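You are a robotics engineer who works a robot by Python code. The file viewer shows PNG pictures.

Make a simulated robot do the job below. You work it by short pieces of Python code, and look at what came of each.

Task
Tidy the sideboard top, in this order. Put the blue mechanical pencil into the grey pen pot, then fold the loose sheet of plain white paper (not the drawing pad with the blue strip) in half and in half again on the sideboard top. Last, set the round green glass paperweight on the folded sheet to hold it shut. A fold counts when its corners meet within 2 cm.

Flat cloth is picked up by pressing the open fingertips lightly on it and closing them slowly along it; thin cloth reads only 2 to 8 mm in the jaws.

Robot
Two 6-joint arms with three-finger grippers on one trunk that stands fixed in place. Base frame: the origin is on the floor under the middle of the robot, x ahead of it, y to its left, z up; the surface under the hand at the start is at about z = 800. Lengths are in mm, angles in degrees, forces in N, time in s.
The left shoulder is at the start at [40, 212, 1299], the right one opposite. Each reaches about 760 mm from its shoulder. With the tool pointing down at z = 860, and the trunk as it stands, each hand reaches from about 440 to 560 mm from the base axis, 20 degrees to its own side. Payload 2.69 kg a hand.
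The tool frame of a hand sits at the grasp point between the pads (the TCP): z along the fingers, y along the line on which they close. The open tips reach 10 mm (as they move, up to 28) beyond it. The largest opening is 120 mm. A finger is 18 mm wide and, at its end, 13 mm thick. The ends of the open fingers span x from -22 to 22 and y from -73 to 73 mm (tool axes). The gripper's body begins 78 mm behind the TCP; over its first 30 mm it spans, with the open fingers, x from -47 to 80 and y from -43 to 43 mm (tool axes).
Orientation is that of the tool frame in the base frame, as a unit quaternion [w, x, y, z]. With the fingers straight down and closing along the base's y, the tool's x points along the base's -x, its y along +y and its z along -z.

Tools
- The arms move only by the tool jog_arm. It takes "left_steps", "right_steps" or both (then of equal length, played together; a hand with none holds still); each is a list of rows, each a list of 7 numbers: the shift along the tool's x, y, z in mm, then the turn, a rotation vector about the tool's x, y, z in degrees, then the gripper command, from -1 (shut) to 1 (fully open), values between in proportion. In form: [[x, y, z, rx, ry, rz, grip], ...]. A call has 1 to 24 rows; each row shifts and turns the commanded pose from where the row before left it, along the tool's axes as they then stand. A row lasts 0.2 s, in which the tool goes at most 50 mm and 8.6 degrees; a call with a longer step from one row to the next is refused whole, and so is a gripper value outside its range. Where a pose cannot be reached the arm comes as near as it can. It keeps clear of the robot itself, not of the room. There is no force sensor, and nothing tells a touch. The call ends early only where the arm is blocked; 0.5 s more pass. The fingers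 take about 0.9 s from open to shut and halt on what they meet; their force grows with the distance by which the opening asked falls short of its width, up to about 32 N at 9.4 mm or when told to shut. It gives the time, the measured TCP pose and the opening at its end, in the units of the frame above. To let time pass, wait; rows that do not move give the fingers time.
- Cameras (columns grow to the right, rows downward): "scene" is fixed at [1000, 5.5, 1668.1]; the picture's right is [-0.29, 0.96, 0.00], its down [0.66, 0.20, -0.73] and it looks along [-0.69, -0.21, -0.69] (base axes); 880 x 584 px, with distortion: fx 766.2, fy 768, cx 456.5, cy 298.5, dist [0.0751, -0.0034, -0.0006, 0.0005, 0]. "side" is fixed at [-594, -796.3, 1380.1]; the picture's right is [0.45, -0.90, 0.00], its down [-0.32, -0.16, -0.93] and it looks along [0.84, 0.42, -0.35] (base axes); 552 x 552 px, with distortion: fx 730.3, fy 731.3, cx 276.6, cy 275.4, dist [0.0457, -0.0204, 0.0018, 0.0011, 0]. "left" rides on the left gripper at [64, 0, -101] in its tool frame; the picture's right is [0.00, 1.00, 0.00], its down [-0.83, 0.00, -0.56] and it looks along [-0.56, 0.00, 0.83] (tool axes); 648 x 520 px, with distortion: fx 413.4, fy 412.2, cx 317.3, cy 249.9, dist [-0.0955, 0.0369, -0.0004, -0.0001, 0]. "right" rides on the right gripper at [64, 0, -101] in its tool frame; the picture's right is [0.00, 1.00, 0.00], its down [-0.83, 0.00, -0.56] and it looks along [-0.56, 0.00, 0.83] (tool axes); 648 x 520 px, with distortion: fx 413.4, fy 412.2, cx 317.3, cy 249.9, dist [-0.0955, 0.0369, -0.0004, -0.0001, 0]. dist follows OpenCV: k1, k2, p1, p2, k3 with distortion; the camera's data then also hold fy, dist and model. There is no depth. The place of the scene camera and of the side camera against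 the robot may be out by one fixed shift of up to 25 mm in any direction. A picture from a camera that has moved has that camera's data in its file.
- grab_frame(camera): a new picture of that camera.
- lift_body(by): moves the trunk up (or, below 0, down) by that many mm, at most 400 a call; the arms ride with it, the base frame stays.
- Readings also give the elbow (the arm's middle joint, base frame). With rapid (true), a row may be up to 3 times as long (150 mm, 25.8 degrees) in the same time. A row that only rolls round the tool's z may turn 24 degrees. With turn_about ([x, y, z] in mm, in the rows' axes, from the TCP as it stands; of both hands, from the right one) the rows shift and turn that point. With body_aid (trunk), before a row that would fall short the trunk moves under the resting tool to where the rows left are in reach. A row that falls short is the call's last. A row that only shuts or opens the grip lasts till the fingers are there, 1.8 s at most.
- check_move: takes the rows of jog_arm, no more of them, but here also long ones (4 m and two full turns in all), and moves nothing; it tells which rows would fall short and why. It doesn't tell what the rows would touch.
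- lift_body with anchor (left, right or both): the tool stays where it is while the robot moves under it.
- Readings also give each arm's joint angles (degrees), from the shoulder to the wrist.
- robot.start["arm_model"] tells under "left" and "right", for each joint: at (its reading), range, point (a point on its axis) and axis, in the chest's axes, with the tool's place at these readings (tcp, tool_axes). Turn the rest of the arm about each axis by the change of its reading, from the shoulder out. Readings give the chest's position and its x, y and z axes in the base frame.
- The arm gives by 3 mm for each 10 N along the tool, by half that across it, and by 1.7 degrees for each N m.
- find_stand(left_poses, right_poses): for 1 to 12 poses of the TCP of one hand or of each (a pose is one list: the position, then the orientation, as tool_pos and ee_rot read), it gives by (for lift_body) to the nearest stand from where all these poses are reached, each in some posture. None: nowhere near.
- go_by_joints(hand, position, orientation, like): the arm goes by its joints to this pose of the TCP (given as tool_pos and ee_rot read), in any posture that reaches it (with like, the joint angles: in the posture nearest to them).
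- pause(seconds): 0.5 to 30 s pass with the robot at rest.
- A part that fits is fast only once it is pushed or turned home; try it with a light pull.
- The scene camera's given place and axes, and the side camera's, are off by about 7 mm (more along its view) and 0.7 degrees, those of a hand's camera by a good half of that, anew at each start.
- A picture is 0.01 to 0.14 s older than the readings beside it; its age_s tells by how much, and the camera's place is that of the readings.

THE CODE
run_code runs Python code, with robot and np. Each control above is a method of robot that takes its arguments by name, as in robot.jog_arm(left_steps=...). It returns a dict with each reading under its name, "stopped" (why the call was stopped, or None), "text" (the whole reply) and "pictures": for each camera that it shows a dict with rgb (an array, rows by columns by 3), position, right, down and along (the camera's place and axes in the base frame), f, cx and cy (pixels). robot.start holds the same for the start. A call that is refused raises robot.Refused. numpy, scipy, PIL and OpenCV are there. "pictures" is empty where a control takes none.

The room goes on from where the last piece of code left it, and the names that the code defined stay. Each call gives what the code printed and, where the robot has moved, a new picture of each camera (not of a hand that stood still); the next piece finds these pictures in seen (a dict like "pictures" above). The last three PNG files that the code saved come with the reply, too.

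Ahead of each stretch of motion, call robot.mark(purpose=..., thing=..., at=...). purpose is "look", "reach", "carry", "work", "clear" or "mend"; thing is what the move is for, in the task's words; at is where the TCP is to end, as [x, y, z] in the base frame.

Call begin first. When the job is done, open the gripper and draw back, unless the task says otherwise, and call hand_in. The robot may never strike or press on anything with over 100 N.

Request:
begin()

```text
The code runs in /workdir/runs/start0.
time: 0.0
left_tool_pos: [551.6, 211.8, 1010.0]
left_ee_rot: [0.0, 0.001, 1.0, 0.0]
left_finger_gap: 119.9
left_joint angles: [63.3, 0.0, 0.0, 42.6, 0.0, -105.9, -0.1]
left_elbow: [312.7, 213.2, 1193.1]
right_tool_pos: [305.6, -345.2, 1130.4]
right_ee_rot: [0.0, 0.001, 1.0, 0.0]
right_finger_gap: 120.1
right_joint angles: [-15.9, 132.6, 0.0, 124.4, 118.4, -53.6, 31.1]
right_elbow: [118.8, -427.5, 1478.0]
trunk travel left (down, up): [-425.0, 72.0]
chest position: [0.9, -1.1, 1297.4]
chest axes: [[1.0, 0.0, -0.0002], [0.0, 1.0, 0.0001], [0.0002, -0.0001, 1.0]]
at 0 s; pictures: scene, right, left, side
```

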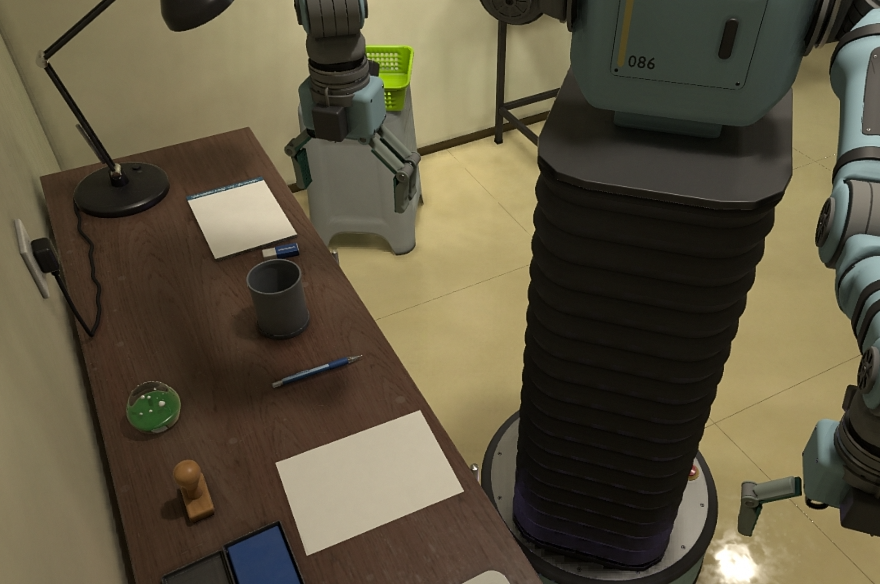

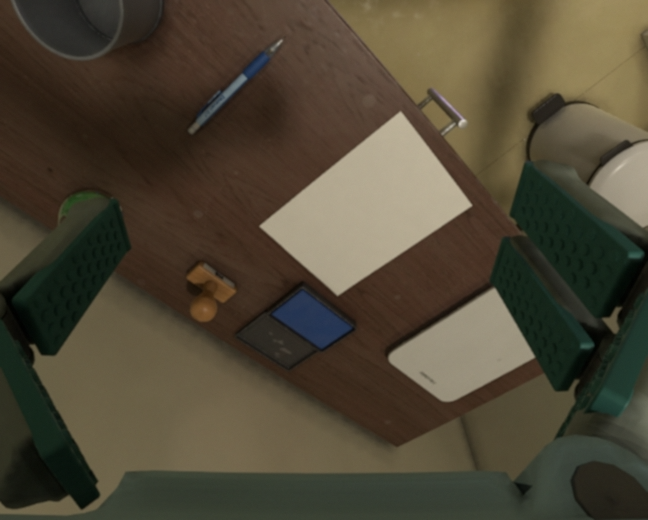

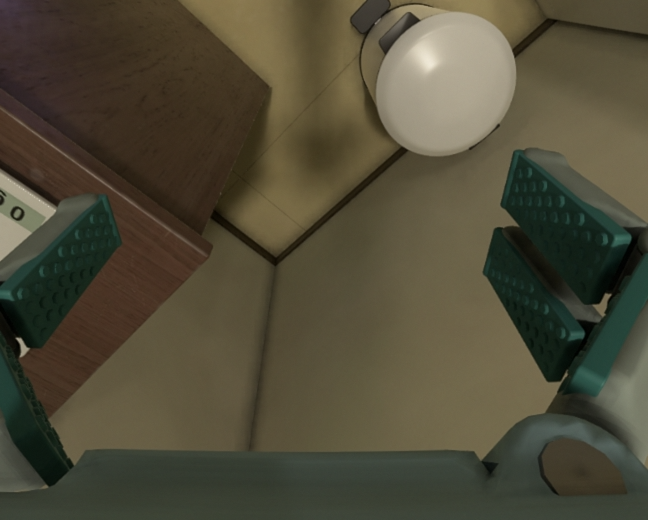

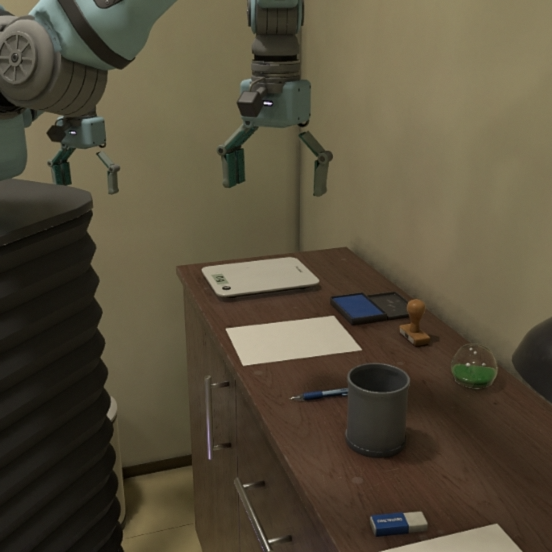

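```python
s=robot.start
for k,v in s.items():
    if k!='pictures': print(k, v if k!='text' else '')
for c,p in s['pictures'].items():
    print(c,{k:(v if k!='rgb' else v.shape) for k,v in p.items()})
from PIL import Image
import cv2
def save(p,name,box=None,sc=2):
    im=Image.fromarray(np.asarray(p['rgb']).astype(np.uint8))
    if box: im=im.crop(box)
    im=im.resize((int(im.width*sc),int(im.height*sc)),Image.BICUBIC)
    im.save(name)
P0=s['pictures']
save(P0['scene'],'a.png',(80,230,560,584),3)
save(P0['right'],'b.png',None,2)
save(P0['side'],'c.png',(160,230,552,552),3)
```

```text
stopped None
text 
time 0.0
left_tool_pos [551.6, 211.8, 1010.0]
left_ee_rot [0.0, 0.001, 1.0, 0.0]
left_finger_gap 119.9
left_joint angles [63.3, 0.0, 0.0, 42.6, 0.0, -105.9, -0.1]
left_elbow [312.7, 213.2, 1193.1]
right_tool_pos [305.6, -345.2, 1130.4]
right_ee_rot [0.0, 0.001, 1.0, 0.0]
right_finger_gap 120.1
right_joint angles [-15.9, 132.6, 0.0, 124.4, 118.4, -53.6, 31.1]
right_elbow [118.8, -427.5, 1478.0]
trunk travel left (down, up) [-425.0, 72.0]
chest position [0.9, -1.1, 1297.4]
chest axes [[1.0, 0.0, -0.0002], [0.0, 1.0, 0.0001], [0.0002, -0.0001, 1.0]]
arm_model {'left': {'at': [63.27, -0.01, 0.0, 42.6, -0.04, -105.86, -0.06], 'range': [[-66.0, 170.0], [-23.0, 147.0], [0.0, 0.0], [2.0, 144.0], [-164.0, 164.0], [-115.0, 115.0], [-172.0, 172.0]], 'point': [[39.7, 147.5, 0.1], [39.7, 212.2, 0.1], [118.3, 212.2, -39.5], [314.0, 212.1, -107.0], [395.1, 212.1, -112.7], [551.4, 212.1, -68.3], [551.4, 212.1, -123.3]], 'axis': [[0.0, -1.0, 0.0001], [0.4497, 0.0001, 0.8932], [0.0, 0.0, 0.0], [-0.0002, -1.0, 0.0002], [-0.9619, 0.0001, -0.2735], [0.0, -1.0, -0.0005], [-0.0003, -0.0005, 1.0]], 'slides': [False, False, False, False, False, False, False], 'tcp': [551.4, 212.2, -288.7], 'tool_axes':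 [[-1.0, 0.001, -0.0003], [0.001, 1.0, 0.0005], [0.0003, 0.0005, -1.0]]}, 'right': {'at': [-15.86, 132.59, 0.0, 124.4, 118.44, -53.59, 31.07], 'range': [[-66.0, 170.0], [-23.0, 147.0], [0.0, 0.0], [2.0, 144.0], [-164.0, 164.0], [-115.0, 115.0], [-172.0, 172.0]], 'point': [[39.7, -147.2, 0.1], [39.7, -211.9, 0.1], [56.0, -276.7, 57.4], [120.6, -427.7, 183.4], [192.6, -412.8, 148.7], [304.5, -345.2, 52.4], [304.6, -345.2, -2.6]], 'axis': [[0.0, -1.0, 0.0001], [-0.962, 0.0, 0.273], [0.0, 0.0, 0.0], [0.201, 0.6768, 0.7082], [0.6894, 0.4158, -0.5931], [0.5162, -0.8565, -0.0004], [0.0002, 0.0007, -1.0]], 'slides': [False, False, False, False, False, False, False], 'tcp': [304.6, -345.1, -168.0], 'tool_axes': [[-1.0, -0.0001, -0.0002], [-0.0001, 1.0, 0.0007], [0.0002, 0.0007, -1.0]]}}
scene {'position': array([1000. ,    5.5, 1668.1]), 'right': array([-0.2916,  0.9565,  0.    ]), 'down': array([ 0.6584,  0.2007, -0.7254]), 'along': array([-0.6939, -0.2115, -0.6883]), 'f': 766.2, 'cx': 456.5, 'cy': 298.5, 'fy': 768.0, 'dist': array([ 0.0751, -0.0034, -0.0006,  0.0005,  0.    ]), 'model': 'radial', 'age_s': 0.132, 'rgb': (584, 880, 3)}
right {'position': array([ 238.9, -346.7, 1232.3]), 'right': array([-3.7e-03,  1.0e+00, -2.0e-04]), 'down': array([0.8316, 0.0032, 0.5553]), 'along': array([ 0.5553,  0.0019, -0.8316]), 'f': 413.4, 'cx': 317.3, 'cy': 249.9, 'fy': 412.2, 'dist': array([-0.0955,  0.0369, -0.0004, -0.0001,  0.    ]), 'model': 'radial', 'age_s': 0.112, 'rgb': (520, 648, 3)}
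left {'position': array([ 486.3,  210.3, 1109.8]), 'right': array([0.0054, 1.    , 0.0018]), 'down': array([ 0.8311, -0.0055,  0.5562]), 'along': array([ 0.5562, -0.0014, -0.8311]), 'f': 413.4, 'cx': 317.3, 'cy': 249.9, 'fy': 412.2, 'dist': array([-0.0955,  0.0369, -0.0004, -0.0001,  0.    ]), 'model': 'radial', 'age_s': 0.124, 'rgb': (520, 648, 3)}
side {'position': array([-594. , -796.3, 1380.1]), 'right': array([ 0.4461, -0.895 ,  0.    ]), 'down': array([-0.3175, -0.1583, -0.9349]), 'along': array([ 0.8368,  0.4171, -0.3548]), 'f': 730.3, 'cx': 276.6, 'cy': 275.4, 'fy': 731.3, 'dist': array([ 0.0457, -0.0204,  0.0018,  0.0011,  0.    ]), 'model': 'radial', 'age_s': 0.131, 'rgb': (552, 552, 3)}
at 0 s; pictures: a.png, b.png, c.png
```

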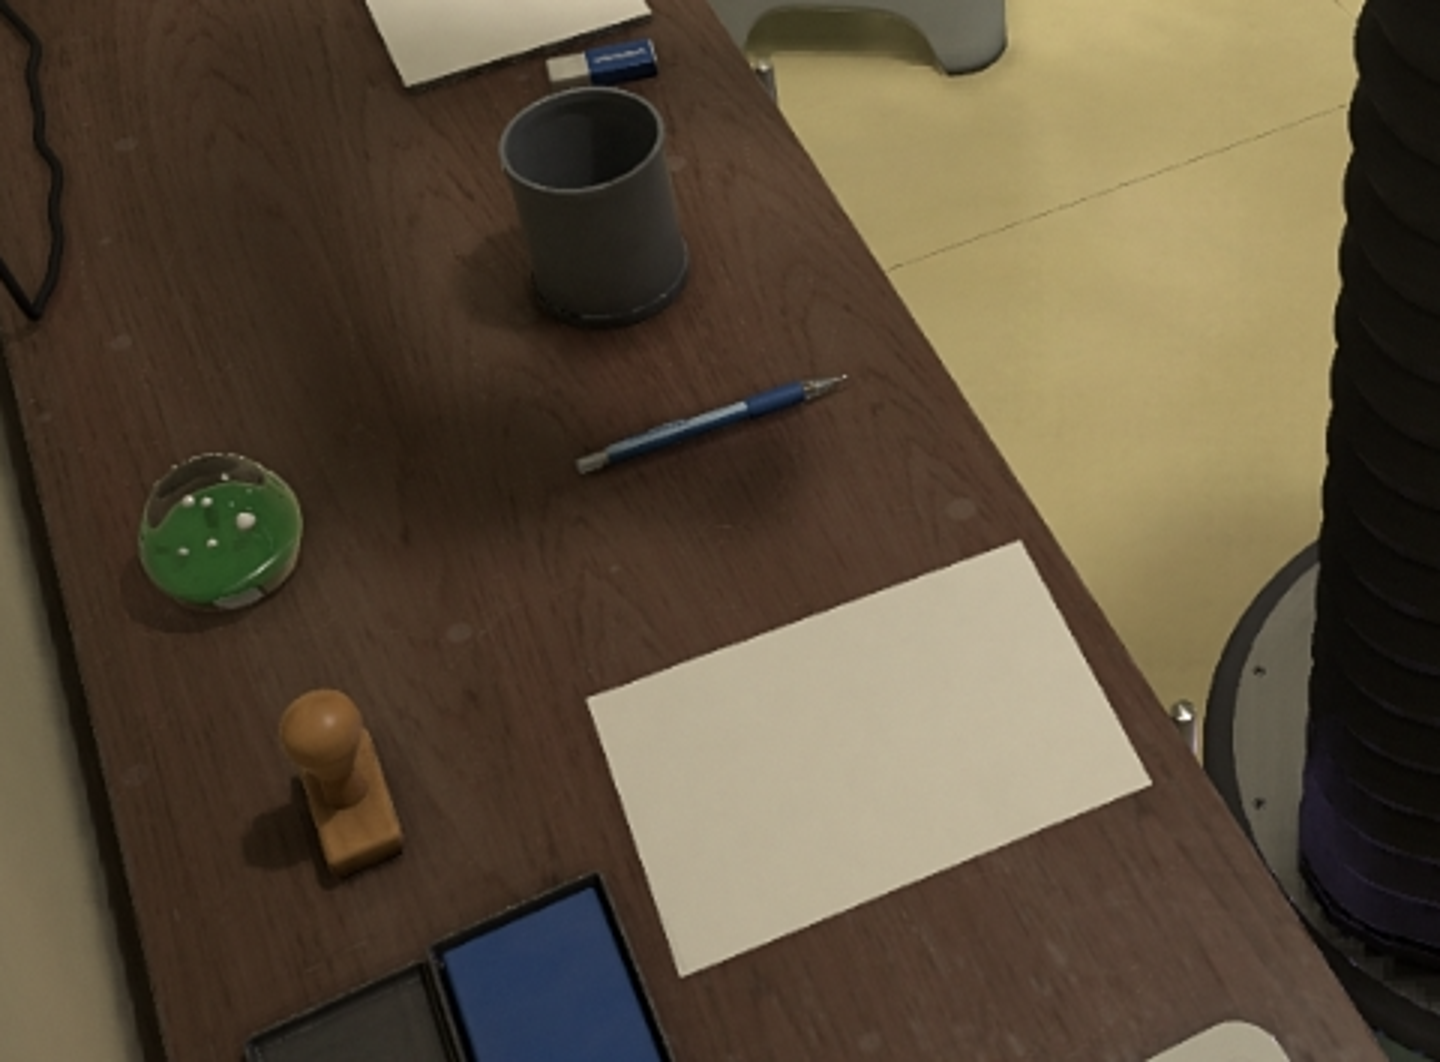

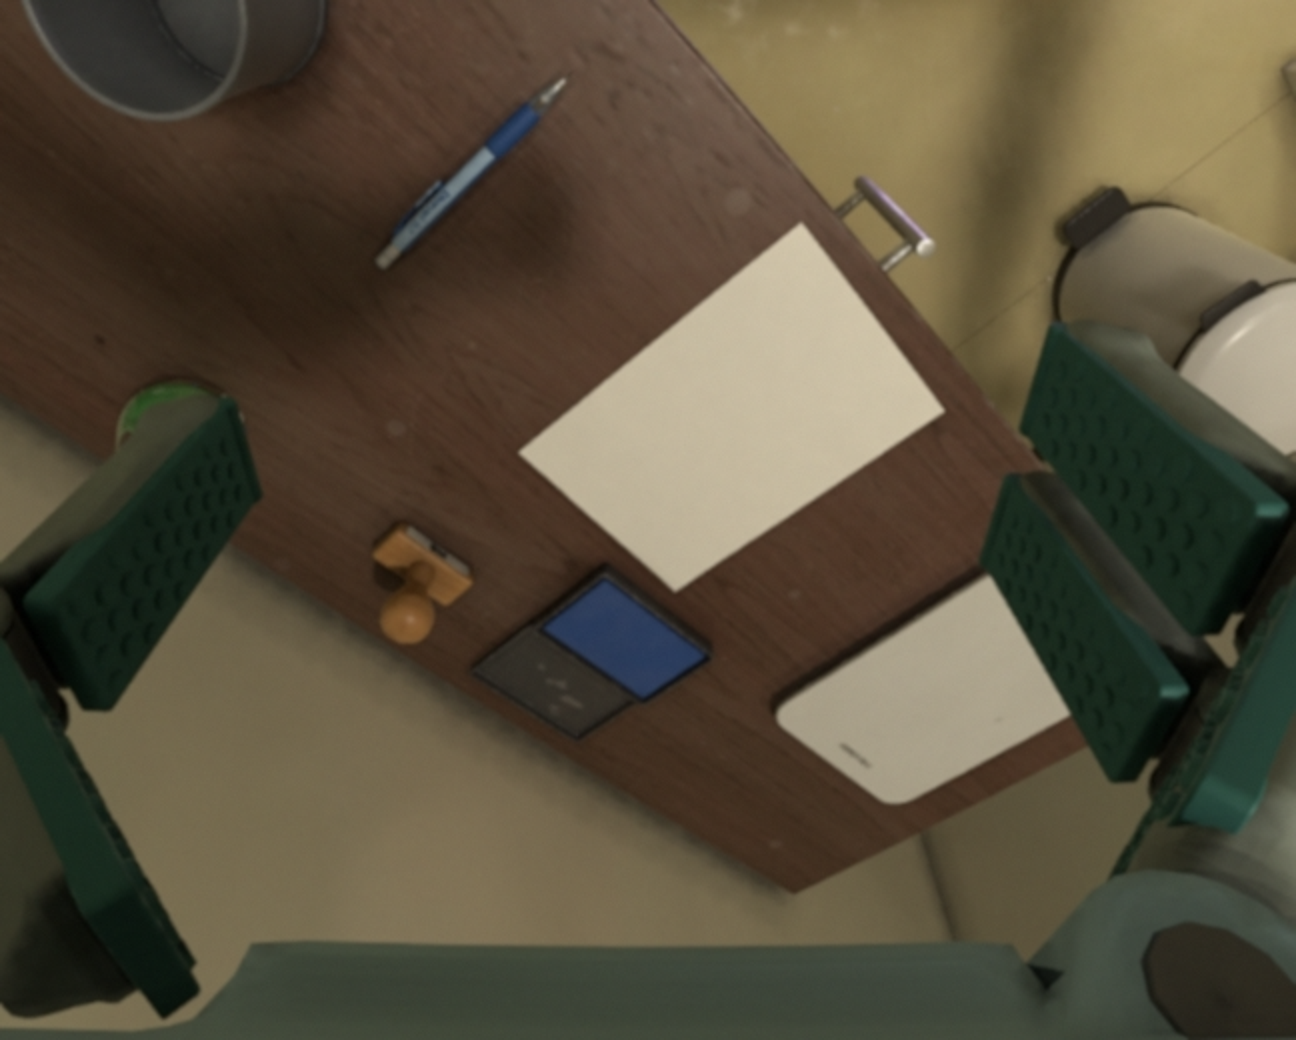

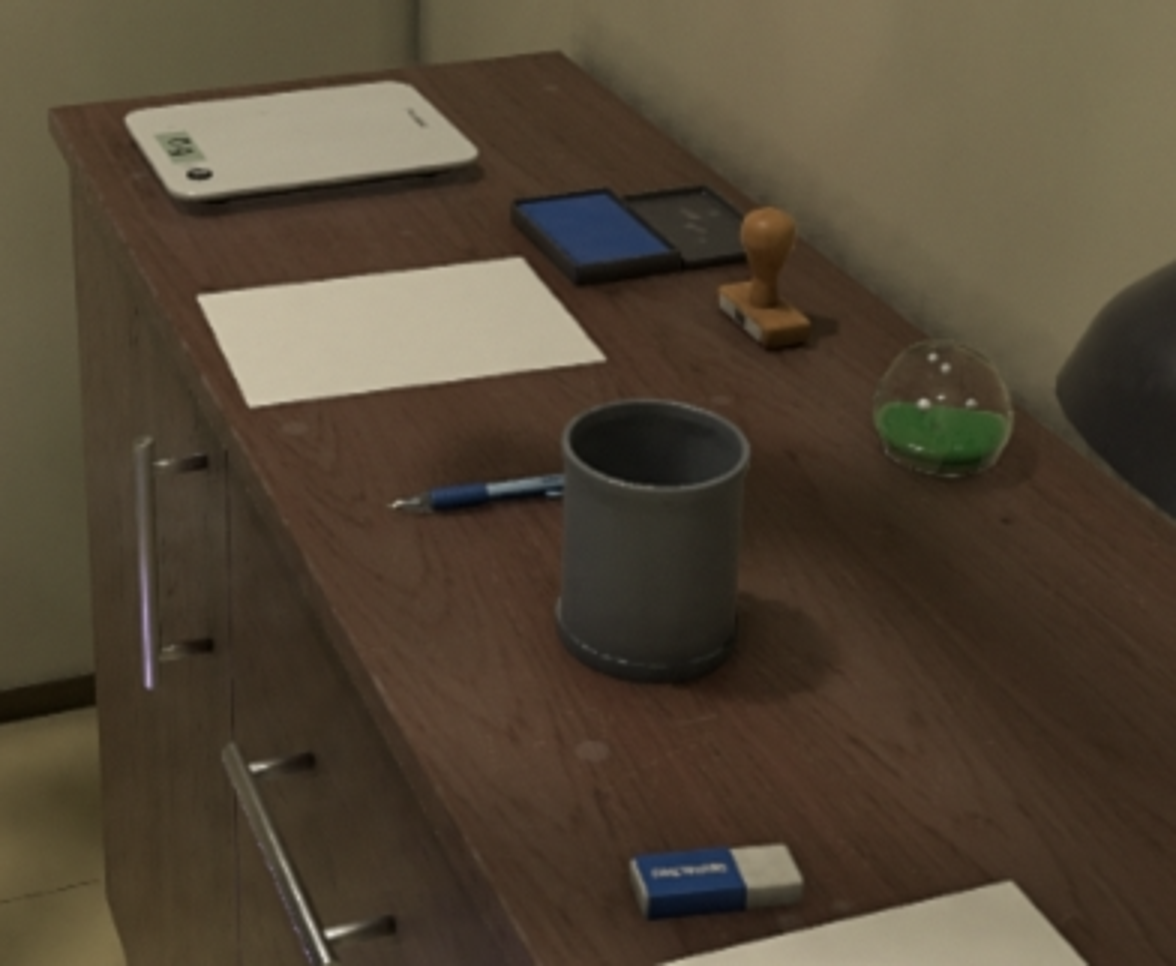

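```python
from scipy.spatial.transform import Rotation as Rot
from scipy.optimize import least_squares
np.set_printoptions(precision=1,suppress=True,linewidth=150)
def Kd(p): return np.array([[p['f'],0,p['cx']],[0,p.get('fy',p['f']),p['cy']],[0,0,1.]]),np.array(p['dist'],float)
def Rc(p):
    M=np.array([p['right'],p['down'],p['along']],float); U,_,V=np.linalg.svd(M); return U@V
def ray(p,uv):
    K,d=Kd(p); n=cv2.undistortPointsIter(np.array([[uv]],float),K,d,None,None,(cv2.TERM_CRITERIA_COUNT|cv2.TERM_CRITERIA_EPS,50,1e-9))[0,0]
    v=Rc(p).T@np.array([n[0],n[1],1]); return np.array(p['position'],float),v/np.linalg.norm(v)
def onz(p,uv,z):
    o,v=ray(p,uv); return o+v*(z-o[2])/v[2]
def proj(p,X):
    K,d=Kd(p); X=np.atleast_2d(np.array(X,float)); Y=(X-np.array(p['position']))@Rc(p).T
    return cv2.projectPoints(Y.reshape(-1,1,3),np.zeros(3),np.zeros(3),K,d)[0].reshape(-1,2)
def tri(obs):
    A=np.zeros((3,3));b=np.zeros(3);R=[ray(p,uv) for p,uv in obs]
    for o,v in R:
        M=np.eye(3)-np.outer(v,v);A+=M;b+=M@o
    X=np.linalg.solve(A,b)
    return X,[round(float(np.linalg.norm(np.cross(X-o,v))),1) for o,v in R]
sc=lambda u,v:(80+(u+.5)/3-.5,230+(v+.5)/3-.5)
rt=lambda u,v:((u+.5)/2-.5,(v+.5)/2-.5)
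sd=lambda u,v:(160+(u+.5)/3-.5,230+(v+.5)/3-.5)
pts={'A':(sc(1021,540),rt(802,222),sd(250,407)),
'B':(sc(1152,784),rt(945,411),sd(197,295)),
'C':(sc(681,977),rt(676,593),sd(521,257)),
'D':(sc(587,698),rt(519,453),sd(606,360)),
'tip':(sc(848,377),rt(571,74),sd(388,506)),
'spot':(sc(960,509),rt(736,202),sd(293,428)),
'spot2':(sc(458,633),rt(395,429),sd(722,401)),
'knob':(sc(321,729),rt(407,617),sd(768,234)),
}
for k,(a,b,c) in pts.items():
    print(k,tri([(P0['scene'],a),(P0['right'],b),(P0['side'],c)]), '| z800', onz(P0['scene'],a,800),onz(P0['right'],b,800),onz(P0['side'],c,800))
```

```text
A (array([ 357.7, -253.6,  798.4]), [8.7, 6.9, 6.6]) | z800 [ 359.9 -244.1  800. ] [ 353.1 -259.7  800. ] [ 366.1 -254.3  800. ]
B (array([ 468.6, -154.9,  799.9]), [8.0, 7.5, 7.1]) | z800 [ 468.5 -146.8  800. ] [ 462.9 -161.8  800. ] [ 481.9 -152.2  800. ]
C (array([ 608.4, -312.9,  801.1]), [9.5, 6.3, 8.4]) | z800 [ 607.8 -303.3  800. ] [ 603.6 -317.6  800. ] [ 627.  -311.7  800. ]
D (array([ 497.5, -411.7,  799.8]), [10.2, 6.1, 8.1]) | z800 [ 499.1 -400.3  800. ] [ 493.2 -416.3  800. ] [ 511.2 -413.1  800. ]
tip (array([ 287. , -371.7,  803.5]), [10.3, 6.7, 7.4]) | z800 [ 286.9 -362.   800. ] [ 283.1 -377.1  800. ] [ 303.  -370.7  800. ]
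spot (array([ 347.5, -287.9,  798.3]), [8.6, 7.5, 5.8]) | z800 [ 350.7 -278.2  800. ] [ 343.3 -294.8  800. ] [ 355.2 -287.5  800. ]
spot2 (array([ 481.1, -485.9,  798.4]), [11.1, 5.6, 8.7]) | z800 [ 484.  -472.4  800. ] [ 476.6 -489.8  800. ] [ 492.2 -489.5  800. ]
knob (array([ 576.7, -479.9,  861.2]), [10.3, 5.1, 9.4]) | z800 [ 546.2 -504.   800. ] [ 626.9 -505.3  800. ] [ 735.9 -444.4  800. ]
at 0 s; pictures: none, as the robot has not moved
```

```python
def grab(c,n=1):
    L=[robot.grab_frame(camera=c)['pictures'][c] for _ in range(n)]
    p=dict(L[-1]); p['rgb']=np.mean([np.asarray(l['rgb'],float) for l in L],0).round().astype(np.uint8); return p
r=robot.grab_frame(camera='scene'); print({k:v for k,v in r.items() if k!='pictures'})
def saveg(p,name,box=None,sc=2,gam=0.7,step=None):
    a=(255*(np.asarray(p['rgb'],float)/255)**gam).astype(np.uint8)
    im=Image.fromarray(a)
    if box is None: box=(0,0,im.width,im.height)
    im=im.crop(box); im=im.resize((int(im.width*sc),int(im.height*sc)),Image.BICUBIC)
    if step:
        from PIL import ImageDraw
        d=ImageDraw.Draw(im)
        for x in range(-(-box[0]//step)*step,box[2],step):
            X=(x-box[0]+.5)*sc; d.line([(X,0),(X,8)],fill=(255,255,0)); d.text((X+2,8),str(x),fill=(255,255,0))
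        for y in range(-(-box[1]//step)*step,box[3],step):
            Y=(y-box[1]+.5)*sc; d.line([(0,Y),(8,Y)],fill=(255,255,0)); d.text((10,Y-4),str(y),fill=(255,255,0))
    im.save(name)
saveg(P0['scene'],'a.png',(270,40,440,230),6,step=20)
saveg(P0['side'],'b.png',(30,60,350,220),4,step=20)
saveg(P0['scene'],'c.png',(710,400,880,560),6,step=20)
```

```text
{'stopped': None, 'text': 'taken', 'taken': ''}
at 0 s; pictures: a.png, b.png, c.png
```

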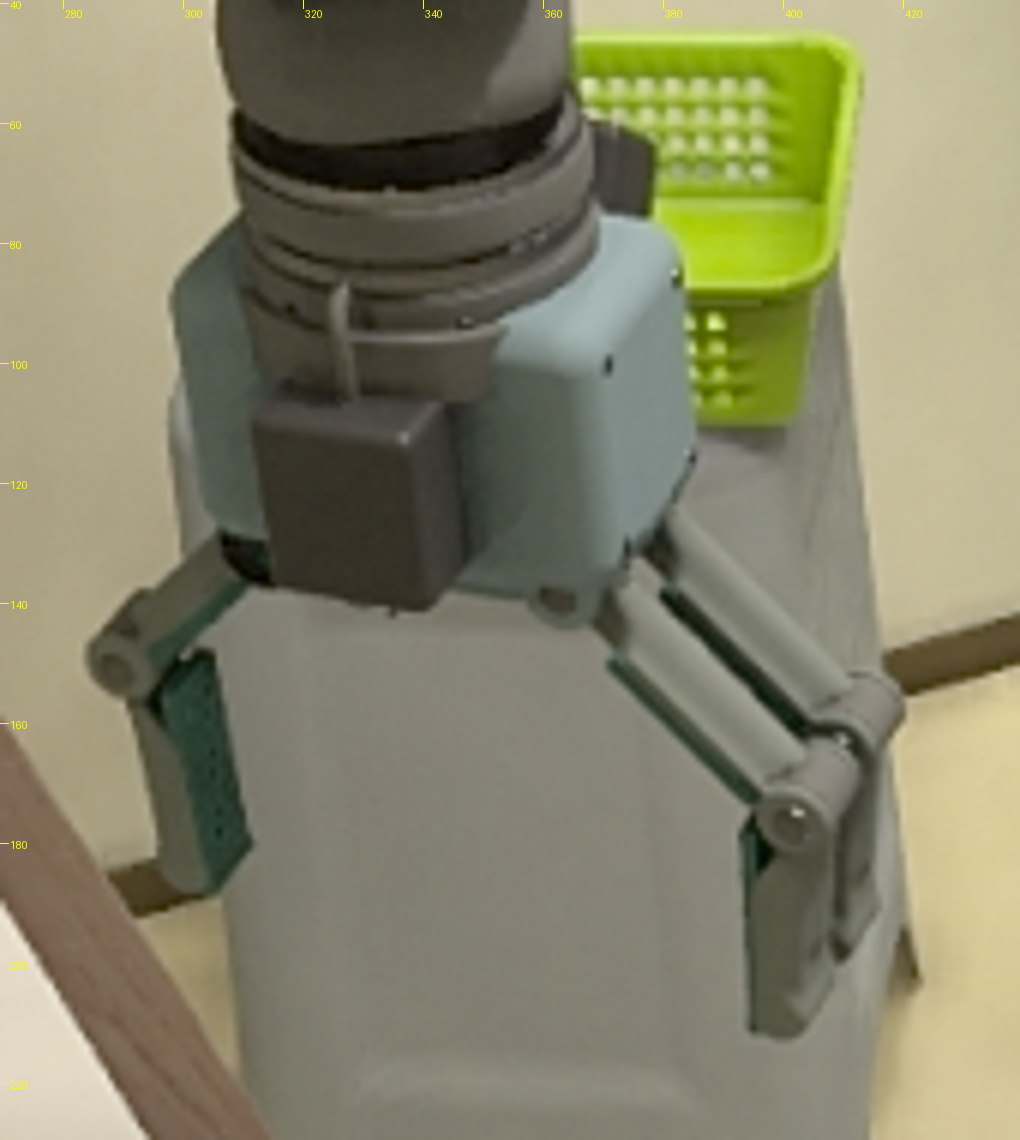

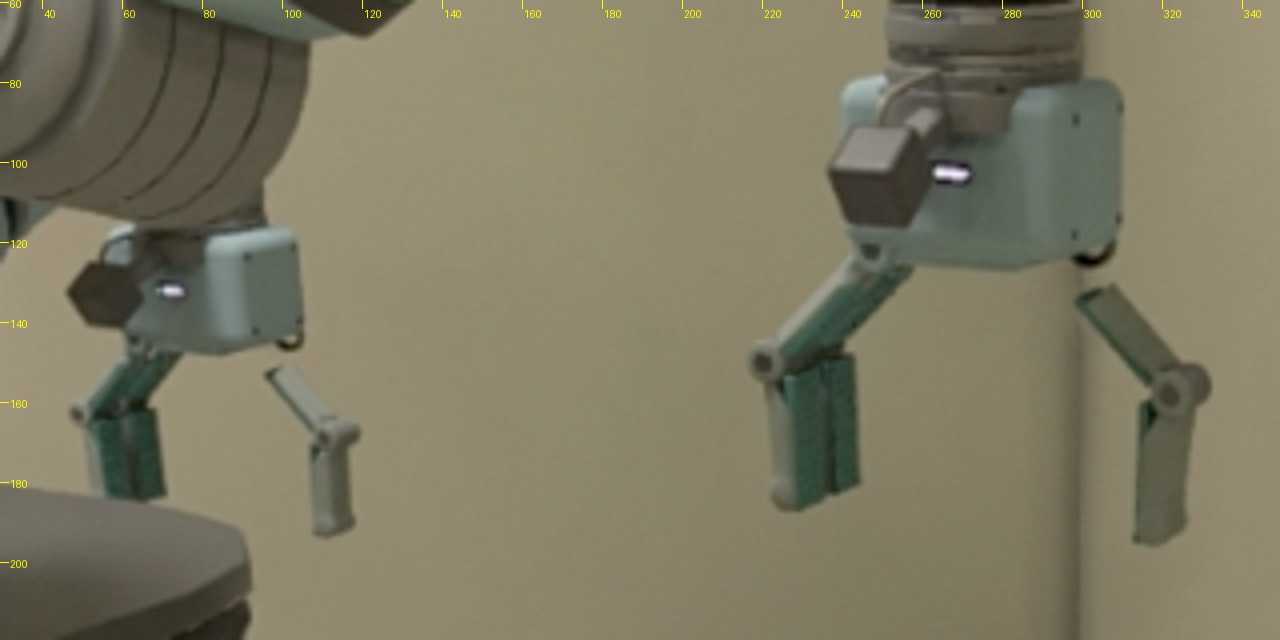

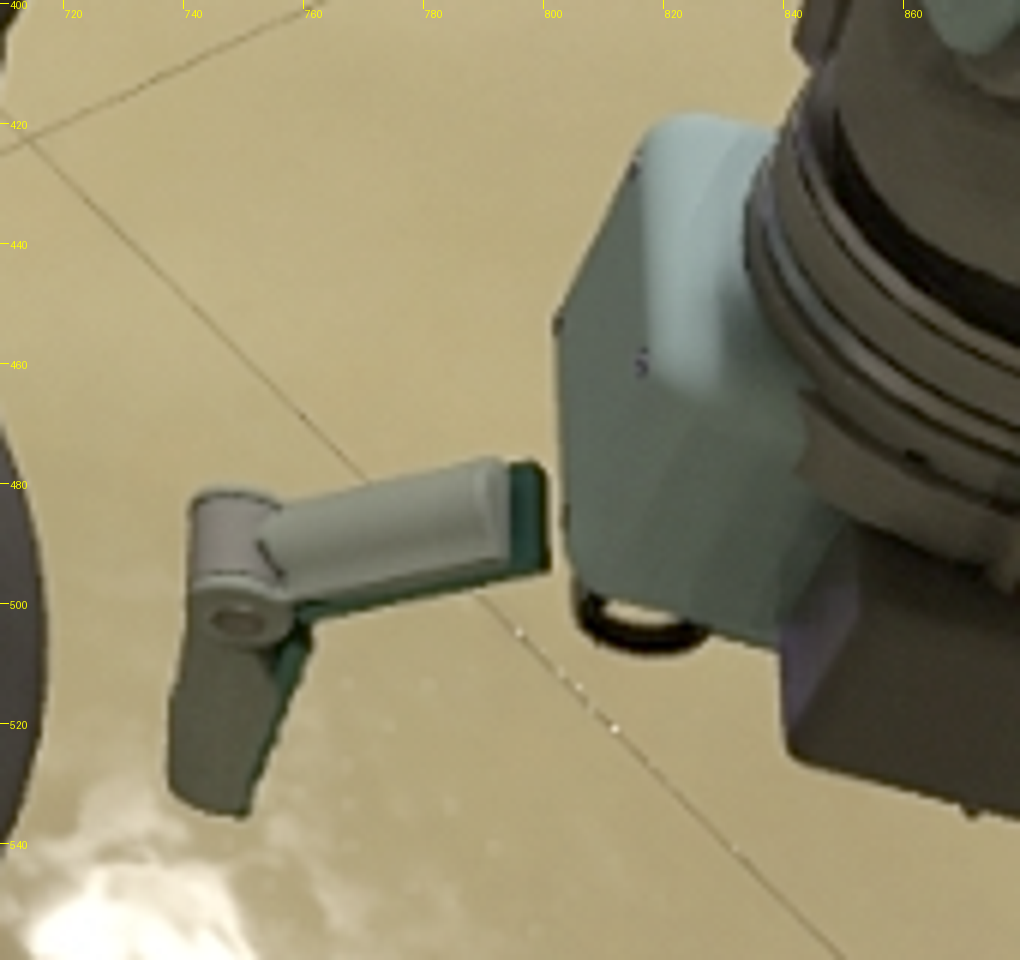

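```python
def q2R(q): return Rot.from_quat([q[1],q[2],q[3],q[0]]).as_matrix()
def R2q(R):
    q=Rot.from_matrix(R).as_quat(); return [float(q[3]),float(q[0]),float(q[1]),float(q[2])]
def pose(r,h): return np.array(r[h+'_tool_pos'],float),q2R(r[h+'_ee_rot'])
def cv(o,s): return lambda u,v:(o[0]+(u+.5)/s-.5,o[1]+(v+.5)/s-.5)
fa,fb,fc=cv((270,40),6),cv((30,60),4),cv((710,400),6)
pr,Rr=pose(s,'right'); pl,Rl=pose(s,'left')
# nominal mount
Cm=np.array([64.,0,-101]); 
ang=np.arctan2(0.5553,0.8316)
Mm=np.array([[0,1,0],[-np.cos(ang),0,-np.sin(ang)],[-np.sin(ang),0,np.cos(ang)]])
for h,(p_,R_) in (('right',(pr,Rr)),('left',(pl,Rl))):
    c=P0[h]; print(h,R_.T@(c['position']-p_)); print((Rc(c)@R_*1000))
for X in [(9,-60,10),(-9,-60,10),(22,60,10),(4,60,10),(-4,60,10),(-22,60,10)]:
    print(X,proj(P0['right'],pr+Rr@np.array(X))*2+.5,proj(P0['left'],pl+Rl@np.array(X))*2+.5)
saveg(P0['left'],'a.png',None,2)
saveg(P0['right'],'b.png',(0,0,324,260),4,step=20)
```

```text
right [  66.7   -1.6 -101.9]
[[   5.7 1000.     0.2]
 [-831.6    4.9 -555.3]
 [-555.3    3.   831.6]]
left [ 65.3  -1.6 -99.8]
[[  -3.4 1000.    -1.8]
 [-831.1   -3.8 -556.2]
 [-556.2   -0.3  831.1]]
(9, -60, 10) [[254.6 406.8]] [[249.4 407.6]]
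(-9, -60, 10) [[280.9 503.4]] [[277.6 505.7]]
(22, 60, 10) [[1053.7  332.5]] [[1064.4  324.2]]
(4, 60, 10) [[1022.7  439. ]] [[1033.   433.5]]
(-4, 60, 10) [[1010.1  481.6]] [[1020.2  477.1]]
(-22, 60, 10) [[983.8 568. ]] [[993.6 565.4]]
at 0 s; pictures: a.png, b.png
```

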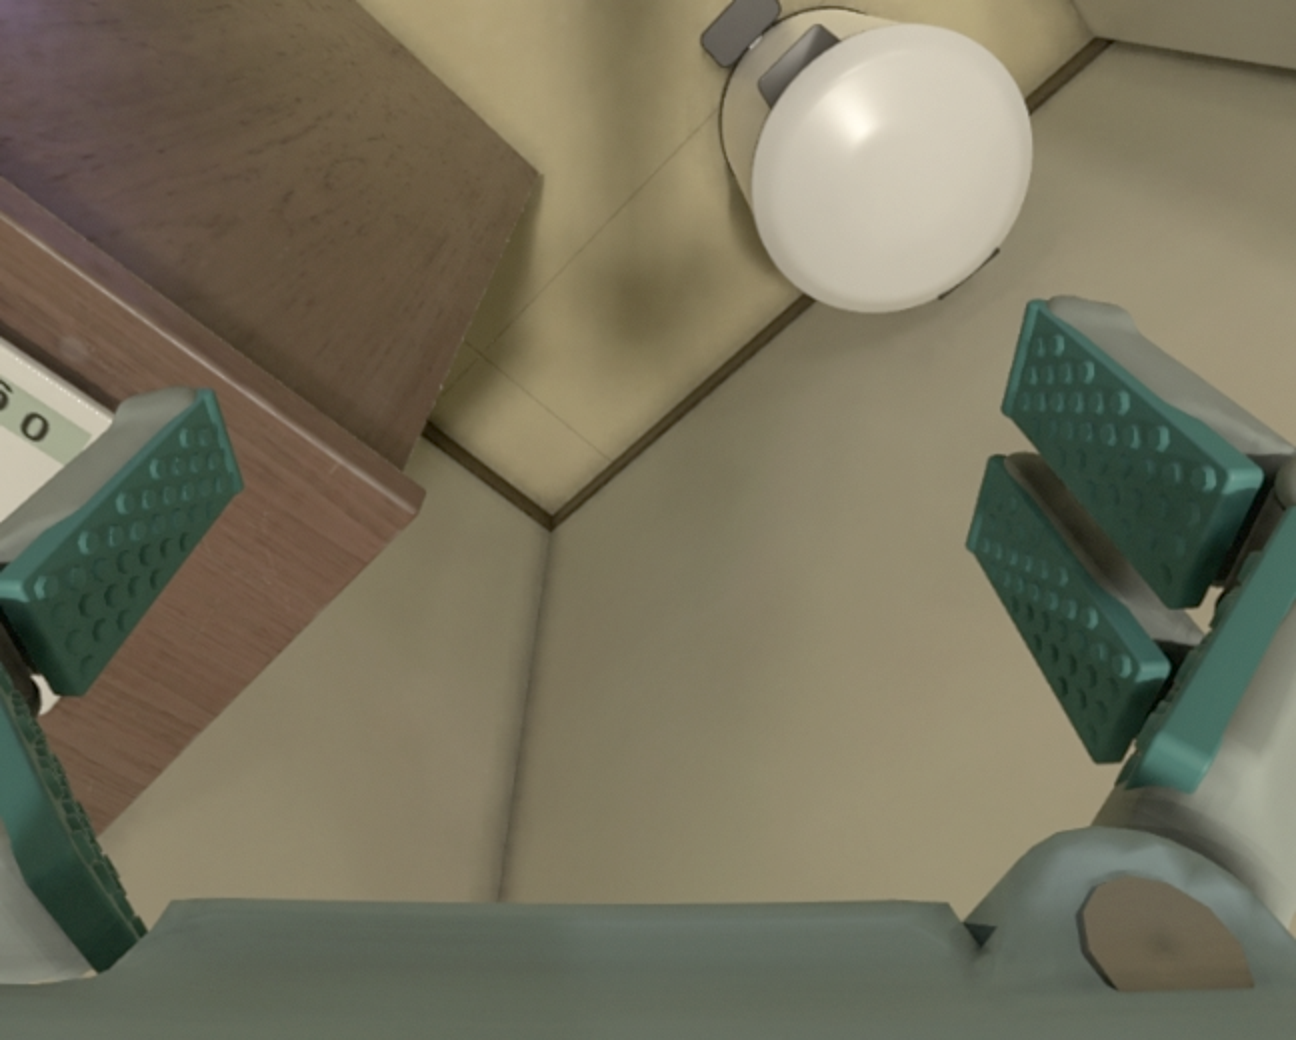

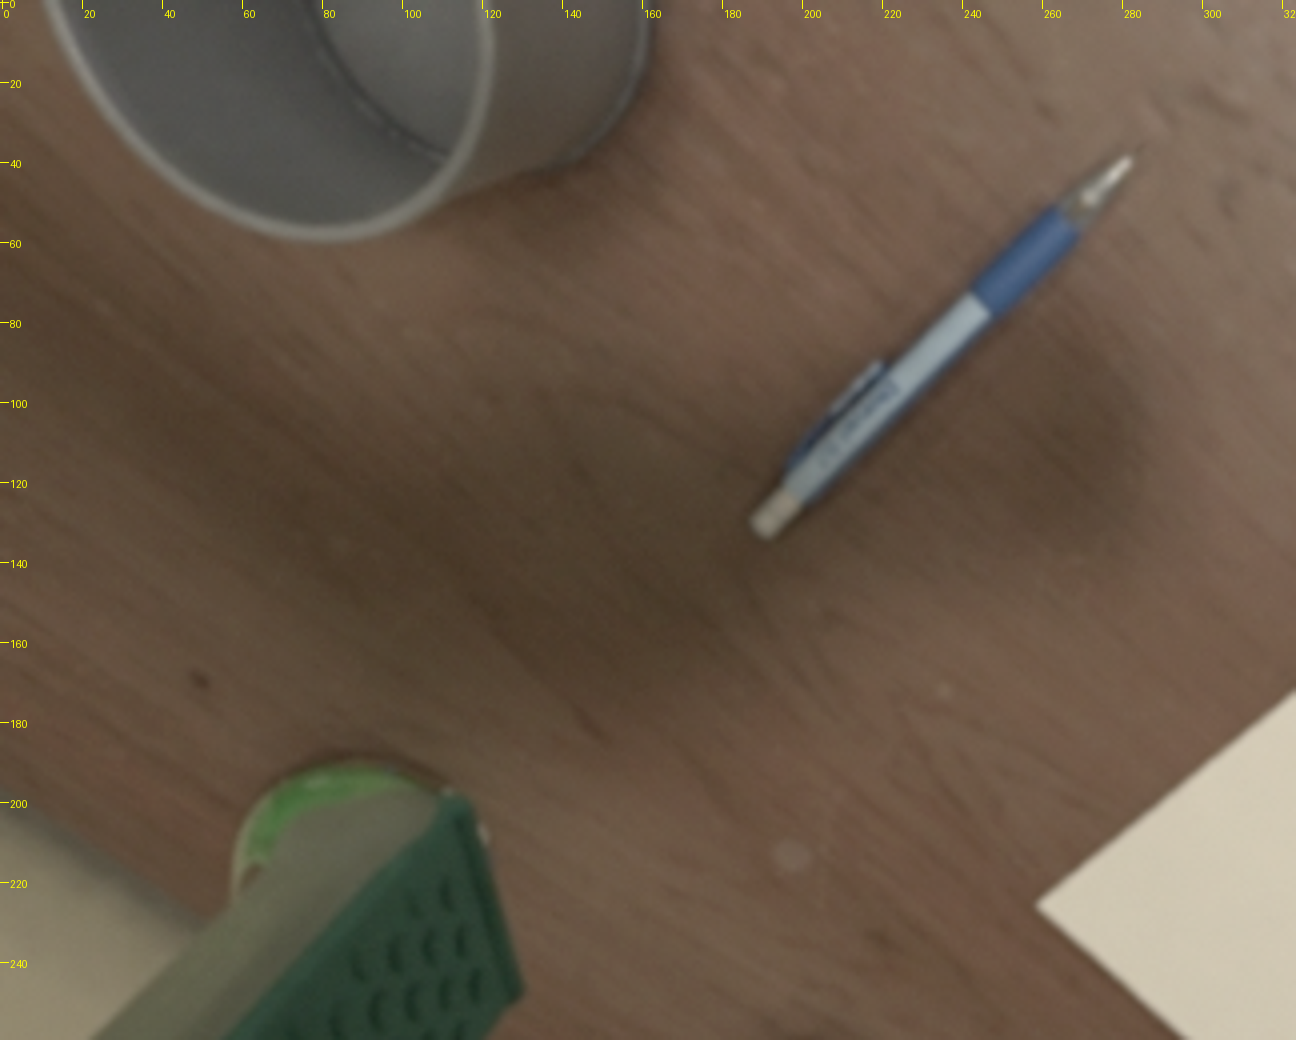

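```python
OBS=[]  # (camname, picture, key, uv, sigma)
KNOWN={}
def addknown(key,X): KNOWN[key]=np.array(X,float)
def obs(c,p,key,uv,sg=0.5): OBS.append((c,p,key,np.array(uv,float),sg))
for k,(a,b,c) in pts.items():
    sg=0.4 if k in 'ABCD' else 0.8
    obs('scene',P0['scene'],k,a,sg);obs('right',P0['right'],k,b,sg);obs('side',P0['side'],k,c,sg)
obs('left',P0['left'],'FL',rt(412,514),1.5);obs('side',P0['side'],'FL',sd(50,109),1)
obs('right',P0['right'],'BL',rt(794,893),1);obs('side',P0['side'],'BL',sd(560,51),1)
obs('right',P0['right'],'knot',(49,169.5),.7);obs('side',P0['side'],'knot',sd(1006,520),.7);obs('scene',P0['scene'],'knot',sc(404,537),1)
F={'s+':(9,-60,10),'s-':(-9,-60,10),'d22':(22,60,10),'d4':(4,60,10),'d-4':(-4,60,10),'d-22':(-22,60,10)}
for k,X in F.items():
    addknown('R0'+k,pr+Rr@np.array(X)); addknown('L0'+k,pl+Rl@np.array(X))
for k,uv in {'s+':(234,400),'s-':(262,496),'d22':(1055,324),'d4':(1020,430),'d-4':(1010,476),'d-22':(980,562)}.items(): obs('right',P0['right'],'R0'+k,rt(*uv),4)
for k,uv in {'s+':(214,391),'s-':(243,488),'d22':(1031,301),'d4':(1003,409),'d-4':(990,459),'d-22':(966,545)}.items(): obs('left',P0['left'],'L0'+k,rt(*uv),4)
for k,uv in {'R0s-':fa(219,888),'R0s+':fa(251,845),'R0d-22':fa(753,1030),'L0s-':fc(248,813)}.items(): obs('scene',P0['scene'],k,uv,1)
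for k,uv in {'R0s+':fb(1134,543),'R0d22':fb(795,510),'R0d-22':fb(860,483),'L0s+':fb(315,533),'L0d-22':fb(166,494)}.items(): obs('side',P0['side'],k,uv,1)
ONT={'A','B','C','D','spot','spot2','FL','BL','knot'}
CN=['scene','side','left','right']
def corr(c,p,x):
    q=dict(p); R=Rc(p); q['position']=np.array(p['position'],float)+R.T@x[:3]
    R2=Rot.from_rotvec(np.radians(x[3:6])).as_matrix()@R
    q['right'],q['down'],q['along']=R2; return q
CAL={c:np.zeros(6) for c in CN}
def BA(verbose=True,extra=None):
    global ZT,PTS
    keys=sorted({o[2] for o in OBS if o[2] not in KNOWN})
    x0=[np.concatenate([CAL[c] for c in CN]),[0,0,0,800.]]
    for k in keys:
        L=[(corr(c,p,CAL[c]),uv) for c,p,kk,uv,_ in OBS if kk==k]
        x0.append(onz(L[0][0],L[0][1],800) if k in ONT else tri(L)[0])
    x0=np.concatenate(x0)
    def f(x,ret=False):
        cal={c:x[6*i:6*i+6] for i,c in enumerate(CN)}; sh=x[24:27]; zt=x[27]
        P={k:x[28+3*i:31+3*i] for i,k in enumerate(keys)}; P.update(KNOWN)
        r=[];cache={};det=[]
        for c,p,k,uv,sg in OBS:
            if id(p) not in cache: cache[id(p)]=corr(c,p,cal[c])
            e=(proj(cache[id(p)],P[k])[0]-uv); r+=list(e/sg); det.append((c,k,e))
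        for c in ('scene','side'):
            r+=list((cal[c][:3]-Rc(P0[c])@sh)/5)+list(cal[c][3:]/0.5)
        for c in ('left','right'): r+=list(cal[c][:3]/2.5)+list(cal[c][3:]/0.3)
        r+=list(sh/12)+[(zt-800)/10]
        r+=[(P[k][2]-zt)/0.4 for k in keys if k in ONT]
        if extra: r+=extra(P,zt)
        if ret: return cal,sh,zt,P,det
        return np.array(r)
    so=least_squares(f,x0,loss='soft_l1',f_scale=2)
    cal,sh,ZT,PTS,det=f(so.x,True); CAL.update(cal)
    if verbose:
        cov=np.linalg.inv(so.jac.T@so.jac)
        print('cost',so.cost,'shift',sh,'ZT',ZT,'+-',cov[27,27]**.5)
        for c in CN: print(c,np.round(CAL[c],2).tolist())
        for k in keys: print(k,PTS[k])
        print([(c,k,np.round(e,1).tolist()) for c,k,e in det if np.abs(e).max()>1.2])
def ex(P,zt): return [(np.linalg.norm(P[a]-P[b])-L)/0.7 for a,b,L in (('A','B',148),('C','D',148),('B','C',210),('A','D',210))]
BA()
print([np.linalg.norm(PTS[a]-PTS[b]) for a,b in ('AB','BC','CD','DA')])
BA(extra=ex)
C=lambda c,p:corr(c,p,CAL[c])
```

```text
cost 183.6753429937115 shift [12.5  3.7 -6.4] ZT 797.7093405526443 +- 1.3462146994467208
scene [1.42, 14.22, -2.5, -0.91, 0.62, -0.28]
side [4.28, -0.81, 16.84, 0.44, 0.3, -0.18]
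left [4.83, 2.79, 0.54, 0.08, -0.08, -0.09]
right [1.08, 0.43, 3.08, 0.26, -0.2, -0.07]
A [ 357.3 -256.9  797.7]
B [ 467.8 -158.1  797.7]
BL [ 991.7 -187.8  797.7]
C [ 608.3 -314.5  797.9]
D [ 497.7 -413.6  797.8]
FL [706.  111.2 797.7]
knob [ 577.7 -481.1  858.2]
knot [ 421.6 -651.6  797.6]
spot [ 347.3 -291.5  797.7]
spot2 [ 481.4 -487.4  797.6]
tip [ 286.8 -374.5  803.4]
[('scene', 'knot', [-61.4, -25.4]), ('right', 'R0d22', [-0.6, -1.5]), ('left', 'L0s-', [1.6, 0.1]), ('left', 'L0d4', [-0.0, 2.1]), ('left', 'L0d-22', [0.3, 1.4]), ('side', 'R0d22', [1.6, -0.1])]
[np.float64(148.22652561956772), np.float64(210.22706559528262), np.float64(148.47110894598134), np.float64(210.41323204269122)]
cost 183.88886289750684 shift [13.   3.9 -6.9] ZT 798.0542789681335 +- 1.1205106873060997
scene [1.5, 14.83, -2.11, -0.95, 0.62, -0.27]
side [4.55, -0.78, 18.01, 0.43, 0.32, -0.18]
left [4.84, 2.79, 0.54, 0.08, -0.07, -0.09]
right [1.05, 0.4, 3.21, 0.28, -0.23, -0.06]
A [ 357.3 -256.8  798.1]
B [ 467.7 -158.1  798.1]
BL [ 991.4 -187.5  798.1]
C [ 608.1 -314.3  798.3]
D [ 497.7 -413.2  798.1]
FL [705.8 111.3 798. ]
knob [ 577.6 -480.8  858.4]
knot [ 421.7 -651.1  797.9]
spot [ 347.4 -291.4  798. ]
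spot2 [ 481.4 -487.1  797.9]
tip [ 286.9 -374.3  803.8]
[('scene', 'knot', [-61.3, -25.3]), ('right', 'R0d22', [-0.5, -1.6]), ('left', 'L0s-', [1.6, 0.1]), ('left', 'L0d4', [-0.0, 2.1]), ('left', 'L0d-22', [0.3, 1.4]), ('side', 'R0d22', [1.6, -0.1])]
at 0 s; pictures: none, as the robot has not moved
```

```python
OBS[:]=[o for o in OBS if not(o[0]=='scene' and o[2]=='knot')]
BA(extra=ex)
S0,R0_,D0=C('scene',P0['scene']),C('right',P0['right']),C('side',P0['side'])
# front edge
E=[onz(S0,uv,ZT) for uv in (sc(886,272),sc(1040,520),sc(1376,1055),(248.5,127.5))]+[onz(R0_,rt(652,0),ZT),onz(R0_,rt(955,350),ZT),PTS['FL']]
E=np.array(E);print(E)
m=E.mean(0);U=np.linalg.svd(E-m)[2][0];U=U*np.sign(U[0]);U[2]=0;V=np.array([U[1],-U[0],0]);print(np.round(U,4).tolist(),(E-m)@V)
O=m+U*((PTS['A']-m)@U);O[2]=ZT;print(O)
def W(u,v,h=0): return O+U*u+V*v+np.array([0,0,h])
def T(X): X=np.array(X)-O; return np.array([X@U,X@V,X[...,2]]).T
for k in PTS: print(k,T(PTS[k]))
def ortho(p,name=None,h=0,u=(-450,450),v=(-60,480),s=1.4,gam=.8,grid=50):
    # picture: columns = -u (as seen from the robot: left is +u), rows = -v (far is up)
    us=np.arange(u[1],u[0],-1/s);vs=np.arange(v[1],v[0],-1/s)
    UU,VV=np.meshgrid(us,vs);X=O+UU[...,None]*U+VV[...,None]*V+np.array([0,0,h])
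    Y=(X.reshape(-1,3)-p['position'])@Rc(p).T
    x=Y[:,0]/Y[:,2];y=Y[:,1]/Y[:,2];K,d=Kd(p);r2=x*x+y*y;k=1+d[0]*r2+d[1]*r2*r2+d[4]*r2**3
    px=K[0,0]*(x*k+2*d[2]*x*y+d[3]*(r2+2*x*x))+K[0,2];py=K[1,1]*(y*k+d[2]*(r2+2*y*y)+2*d[3]*x*y)+K[1,2]
    bad=(Y[:,2]<=0)|(r2>1.5);px[bad]=-10
    a=cv2.remap(np.asarray(p['rgb'],np.uint8),px.reshape(UU.shape).astype(np.float32),py.reshape(UU.shape).astype(np.float32),cv2.INTER_CUBIC)
    a=np.ascontiguousarray((255*(a/255)**gam).astype(np.uint8))
    if grid:
        for g in range(-(-u[0]//grid)*grid,u[1],grid):
            c=int(round((u[1]-g)*s));a[::4,c:c+1]=(255,255,0);cv2.putText(a,str(g),(c+2,12),0,.4,(255,255,0))
        for g in range(-(-v[0]//grid)*grid,v[1],grid):
            c=int(round((v[1]-g)*s));a[c:c+1,::4]=(255,255,0);cv2.putText(a,str(g),(2,c-2),0,.4,(255,255,0))
    if name: Image.fromarray(a).save(name)
    return a
ortho(S0,'a.png',u=(-650,350));ortho(R0_,'b.png',u=(-350,560))
```

```text
cost 16.37294393665382 shift [11.8  1.5 -5.3] ZT 797.3245696651635 +- 1.1209542812514162
scene [-2.3, 11.88, -2.24, -0.77, 0.41, -0.23]
side [4.42, -1.13, 15.64, 0.46, 0.31, -0.22]
left [4.8, 2.82, 0.57, 0.06, -0.1, -0.1]
right [1.26, 0.57, 3.01, 0.22, -0.18, -0.1]
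A [ 357.3 -256.6  797.3]
B [ 467.8 -158.   797.4]
BL [ 991.4 -188.1  797.3]
C [ 608.1 -314.5  797.5]
D [ 497.6 -413.3  797.3]
FL [706.  111.3 797.3]
knob [ 577.5 -481.1  857.8]
knot [ 421.3 -652.5  797.3]
spot [ 347.3 -291.1  797.3]
spot2 [ 481.2 -487.2  797.2]
tip [ 286.7 -374.2  802.8]
[('right', 'R0d22', [-1.3, -1.7]), ('left', 'L0s-', [1.5, 0.1]), ('left', 'L0d4', [-0.1, 2.2]), ('left', 'L0d-22', [0.3, 1.5]), ('side', 'R0d22', [1.7, -0.1])]
[[ 205.2 -385.9  797.3]
 [ 343.2 -251.6  797.3]
 [ 559.   -38.8  797.3]
 [-274.5 -868.7  797.3]
 [ 255.3 -336.1  797.3]
 [ 428.3 -160.4  797.3]
 [ 706.   111.3  797.3]]
[0.7077, 0.7065, 0.0] [-1.4  1.1  2.9  1.4 -1.2 -3.3  0.6]
[ 347.  -246.3  797.3]
A [ 0.  14.6 -0.1]
B [147.9  22.9   0. ]
BL [497.2 414.1   0. ]
C [136.6 232.8   0.2]
D [-11.4 224.6   0. ]
FL [506.7   0.6  -0. ]
knob [ -2.8 329.1  60.5]
knot [-234.4  340.    -0. ]
spot [-31.5  31.9  -0. ]
spot2 [-75.3 265.4  -0.1]
tip [-133.1   47.9    5.4]
R0s+ [-148.    76.8  323.1]
L0s+ [ 419.6 -143.6  202.7]
R0s- [-135.3   89.5  323.1]
L0s- [ 432.3 -130.9  202.7]
R0d22 [-72.3 -17.2 323.1]
L0d22 [ 495.4 -237.6  202.7]
R0d4 [-59.5  -4.4 323.1]
L0d4 [ 508.1 -224.8  202.7]
R0d-4 [-53.9   1.2 323.1]
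L0d-4 [ 513.7 -219.2  202.7]
R0d-22 [-41.2  14.  323.1]
L0d-22 [ 526.4 -206.4  202.7]
at 0 s; pictures: a.png, b.png
```

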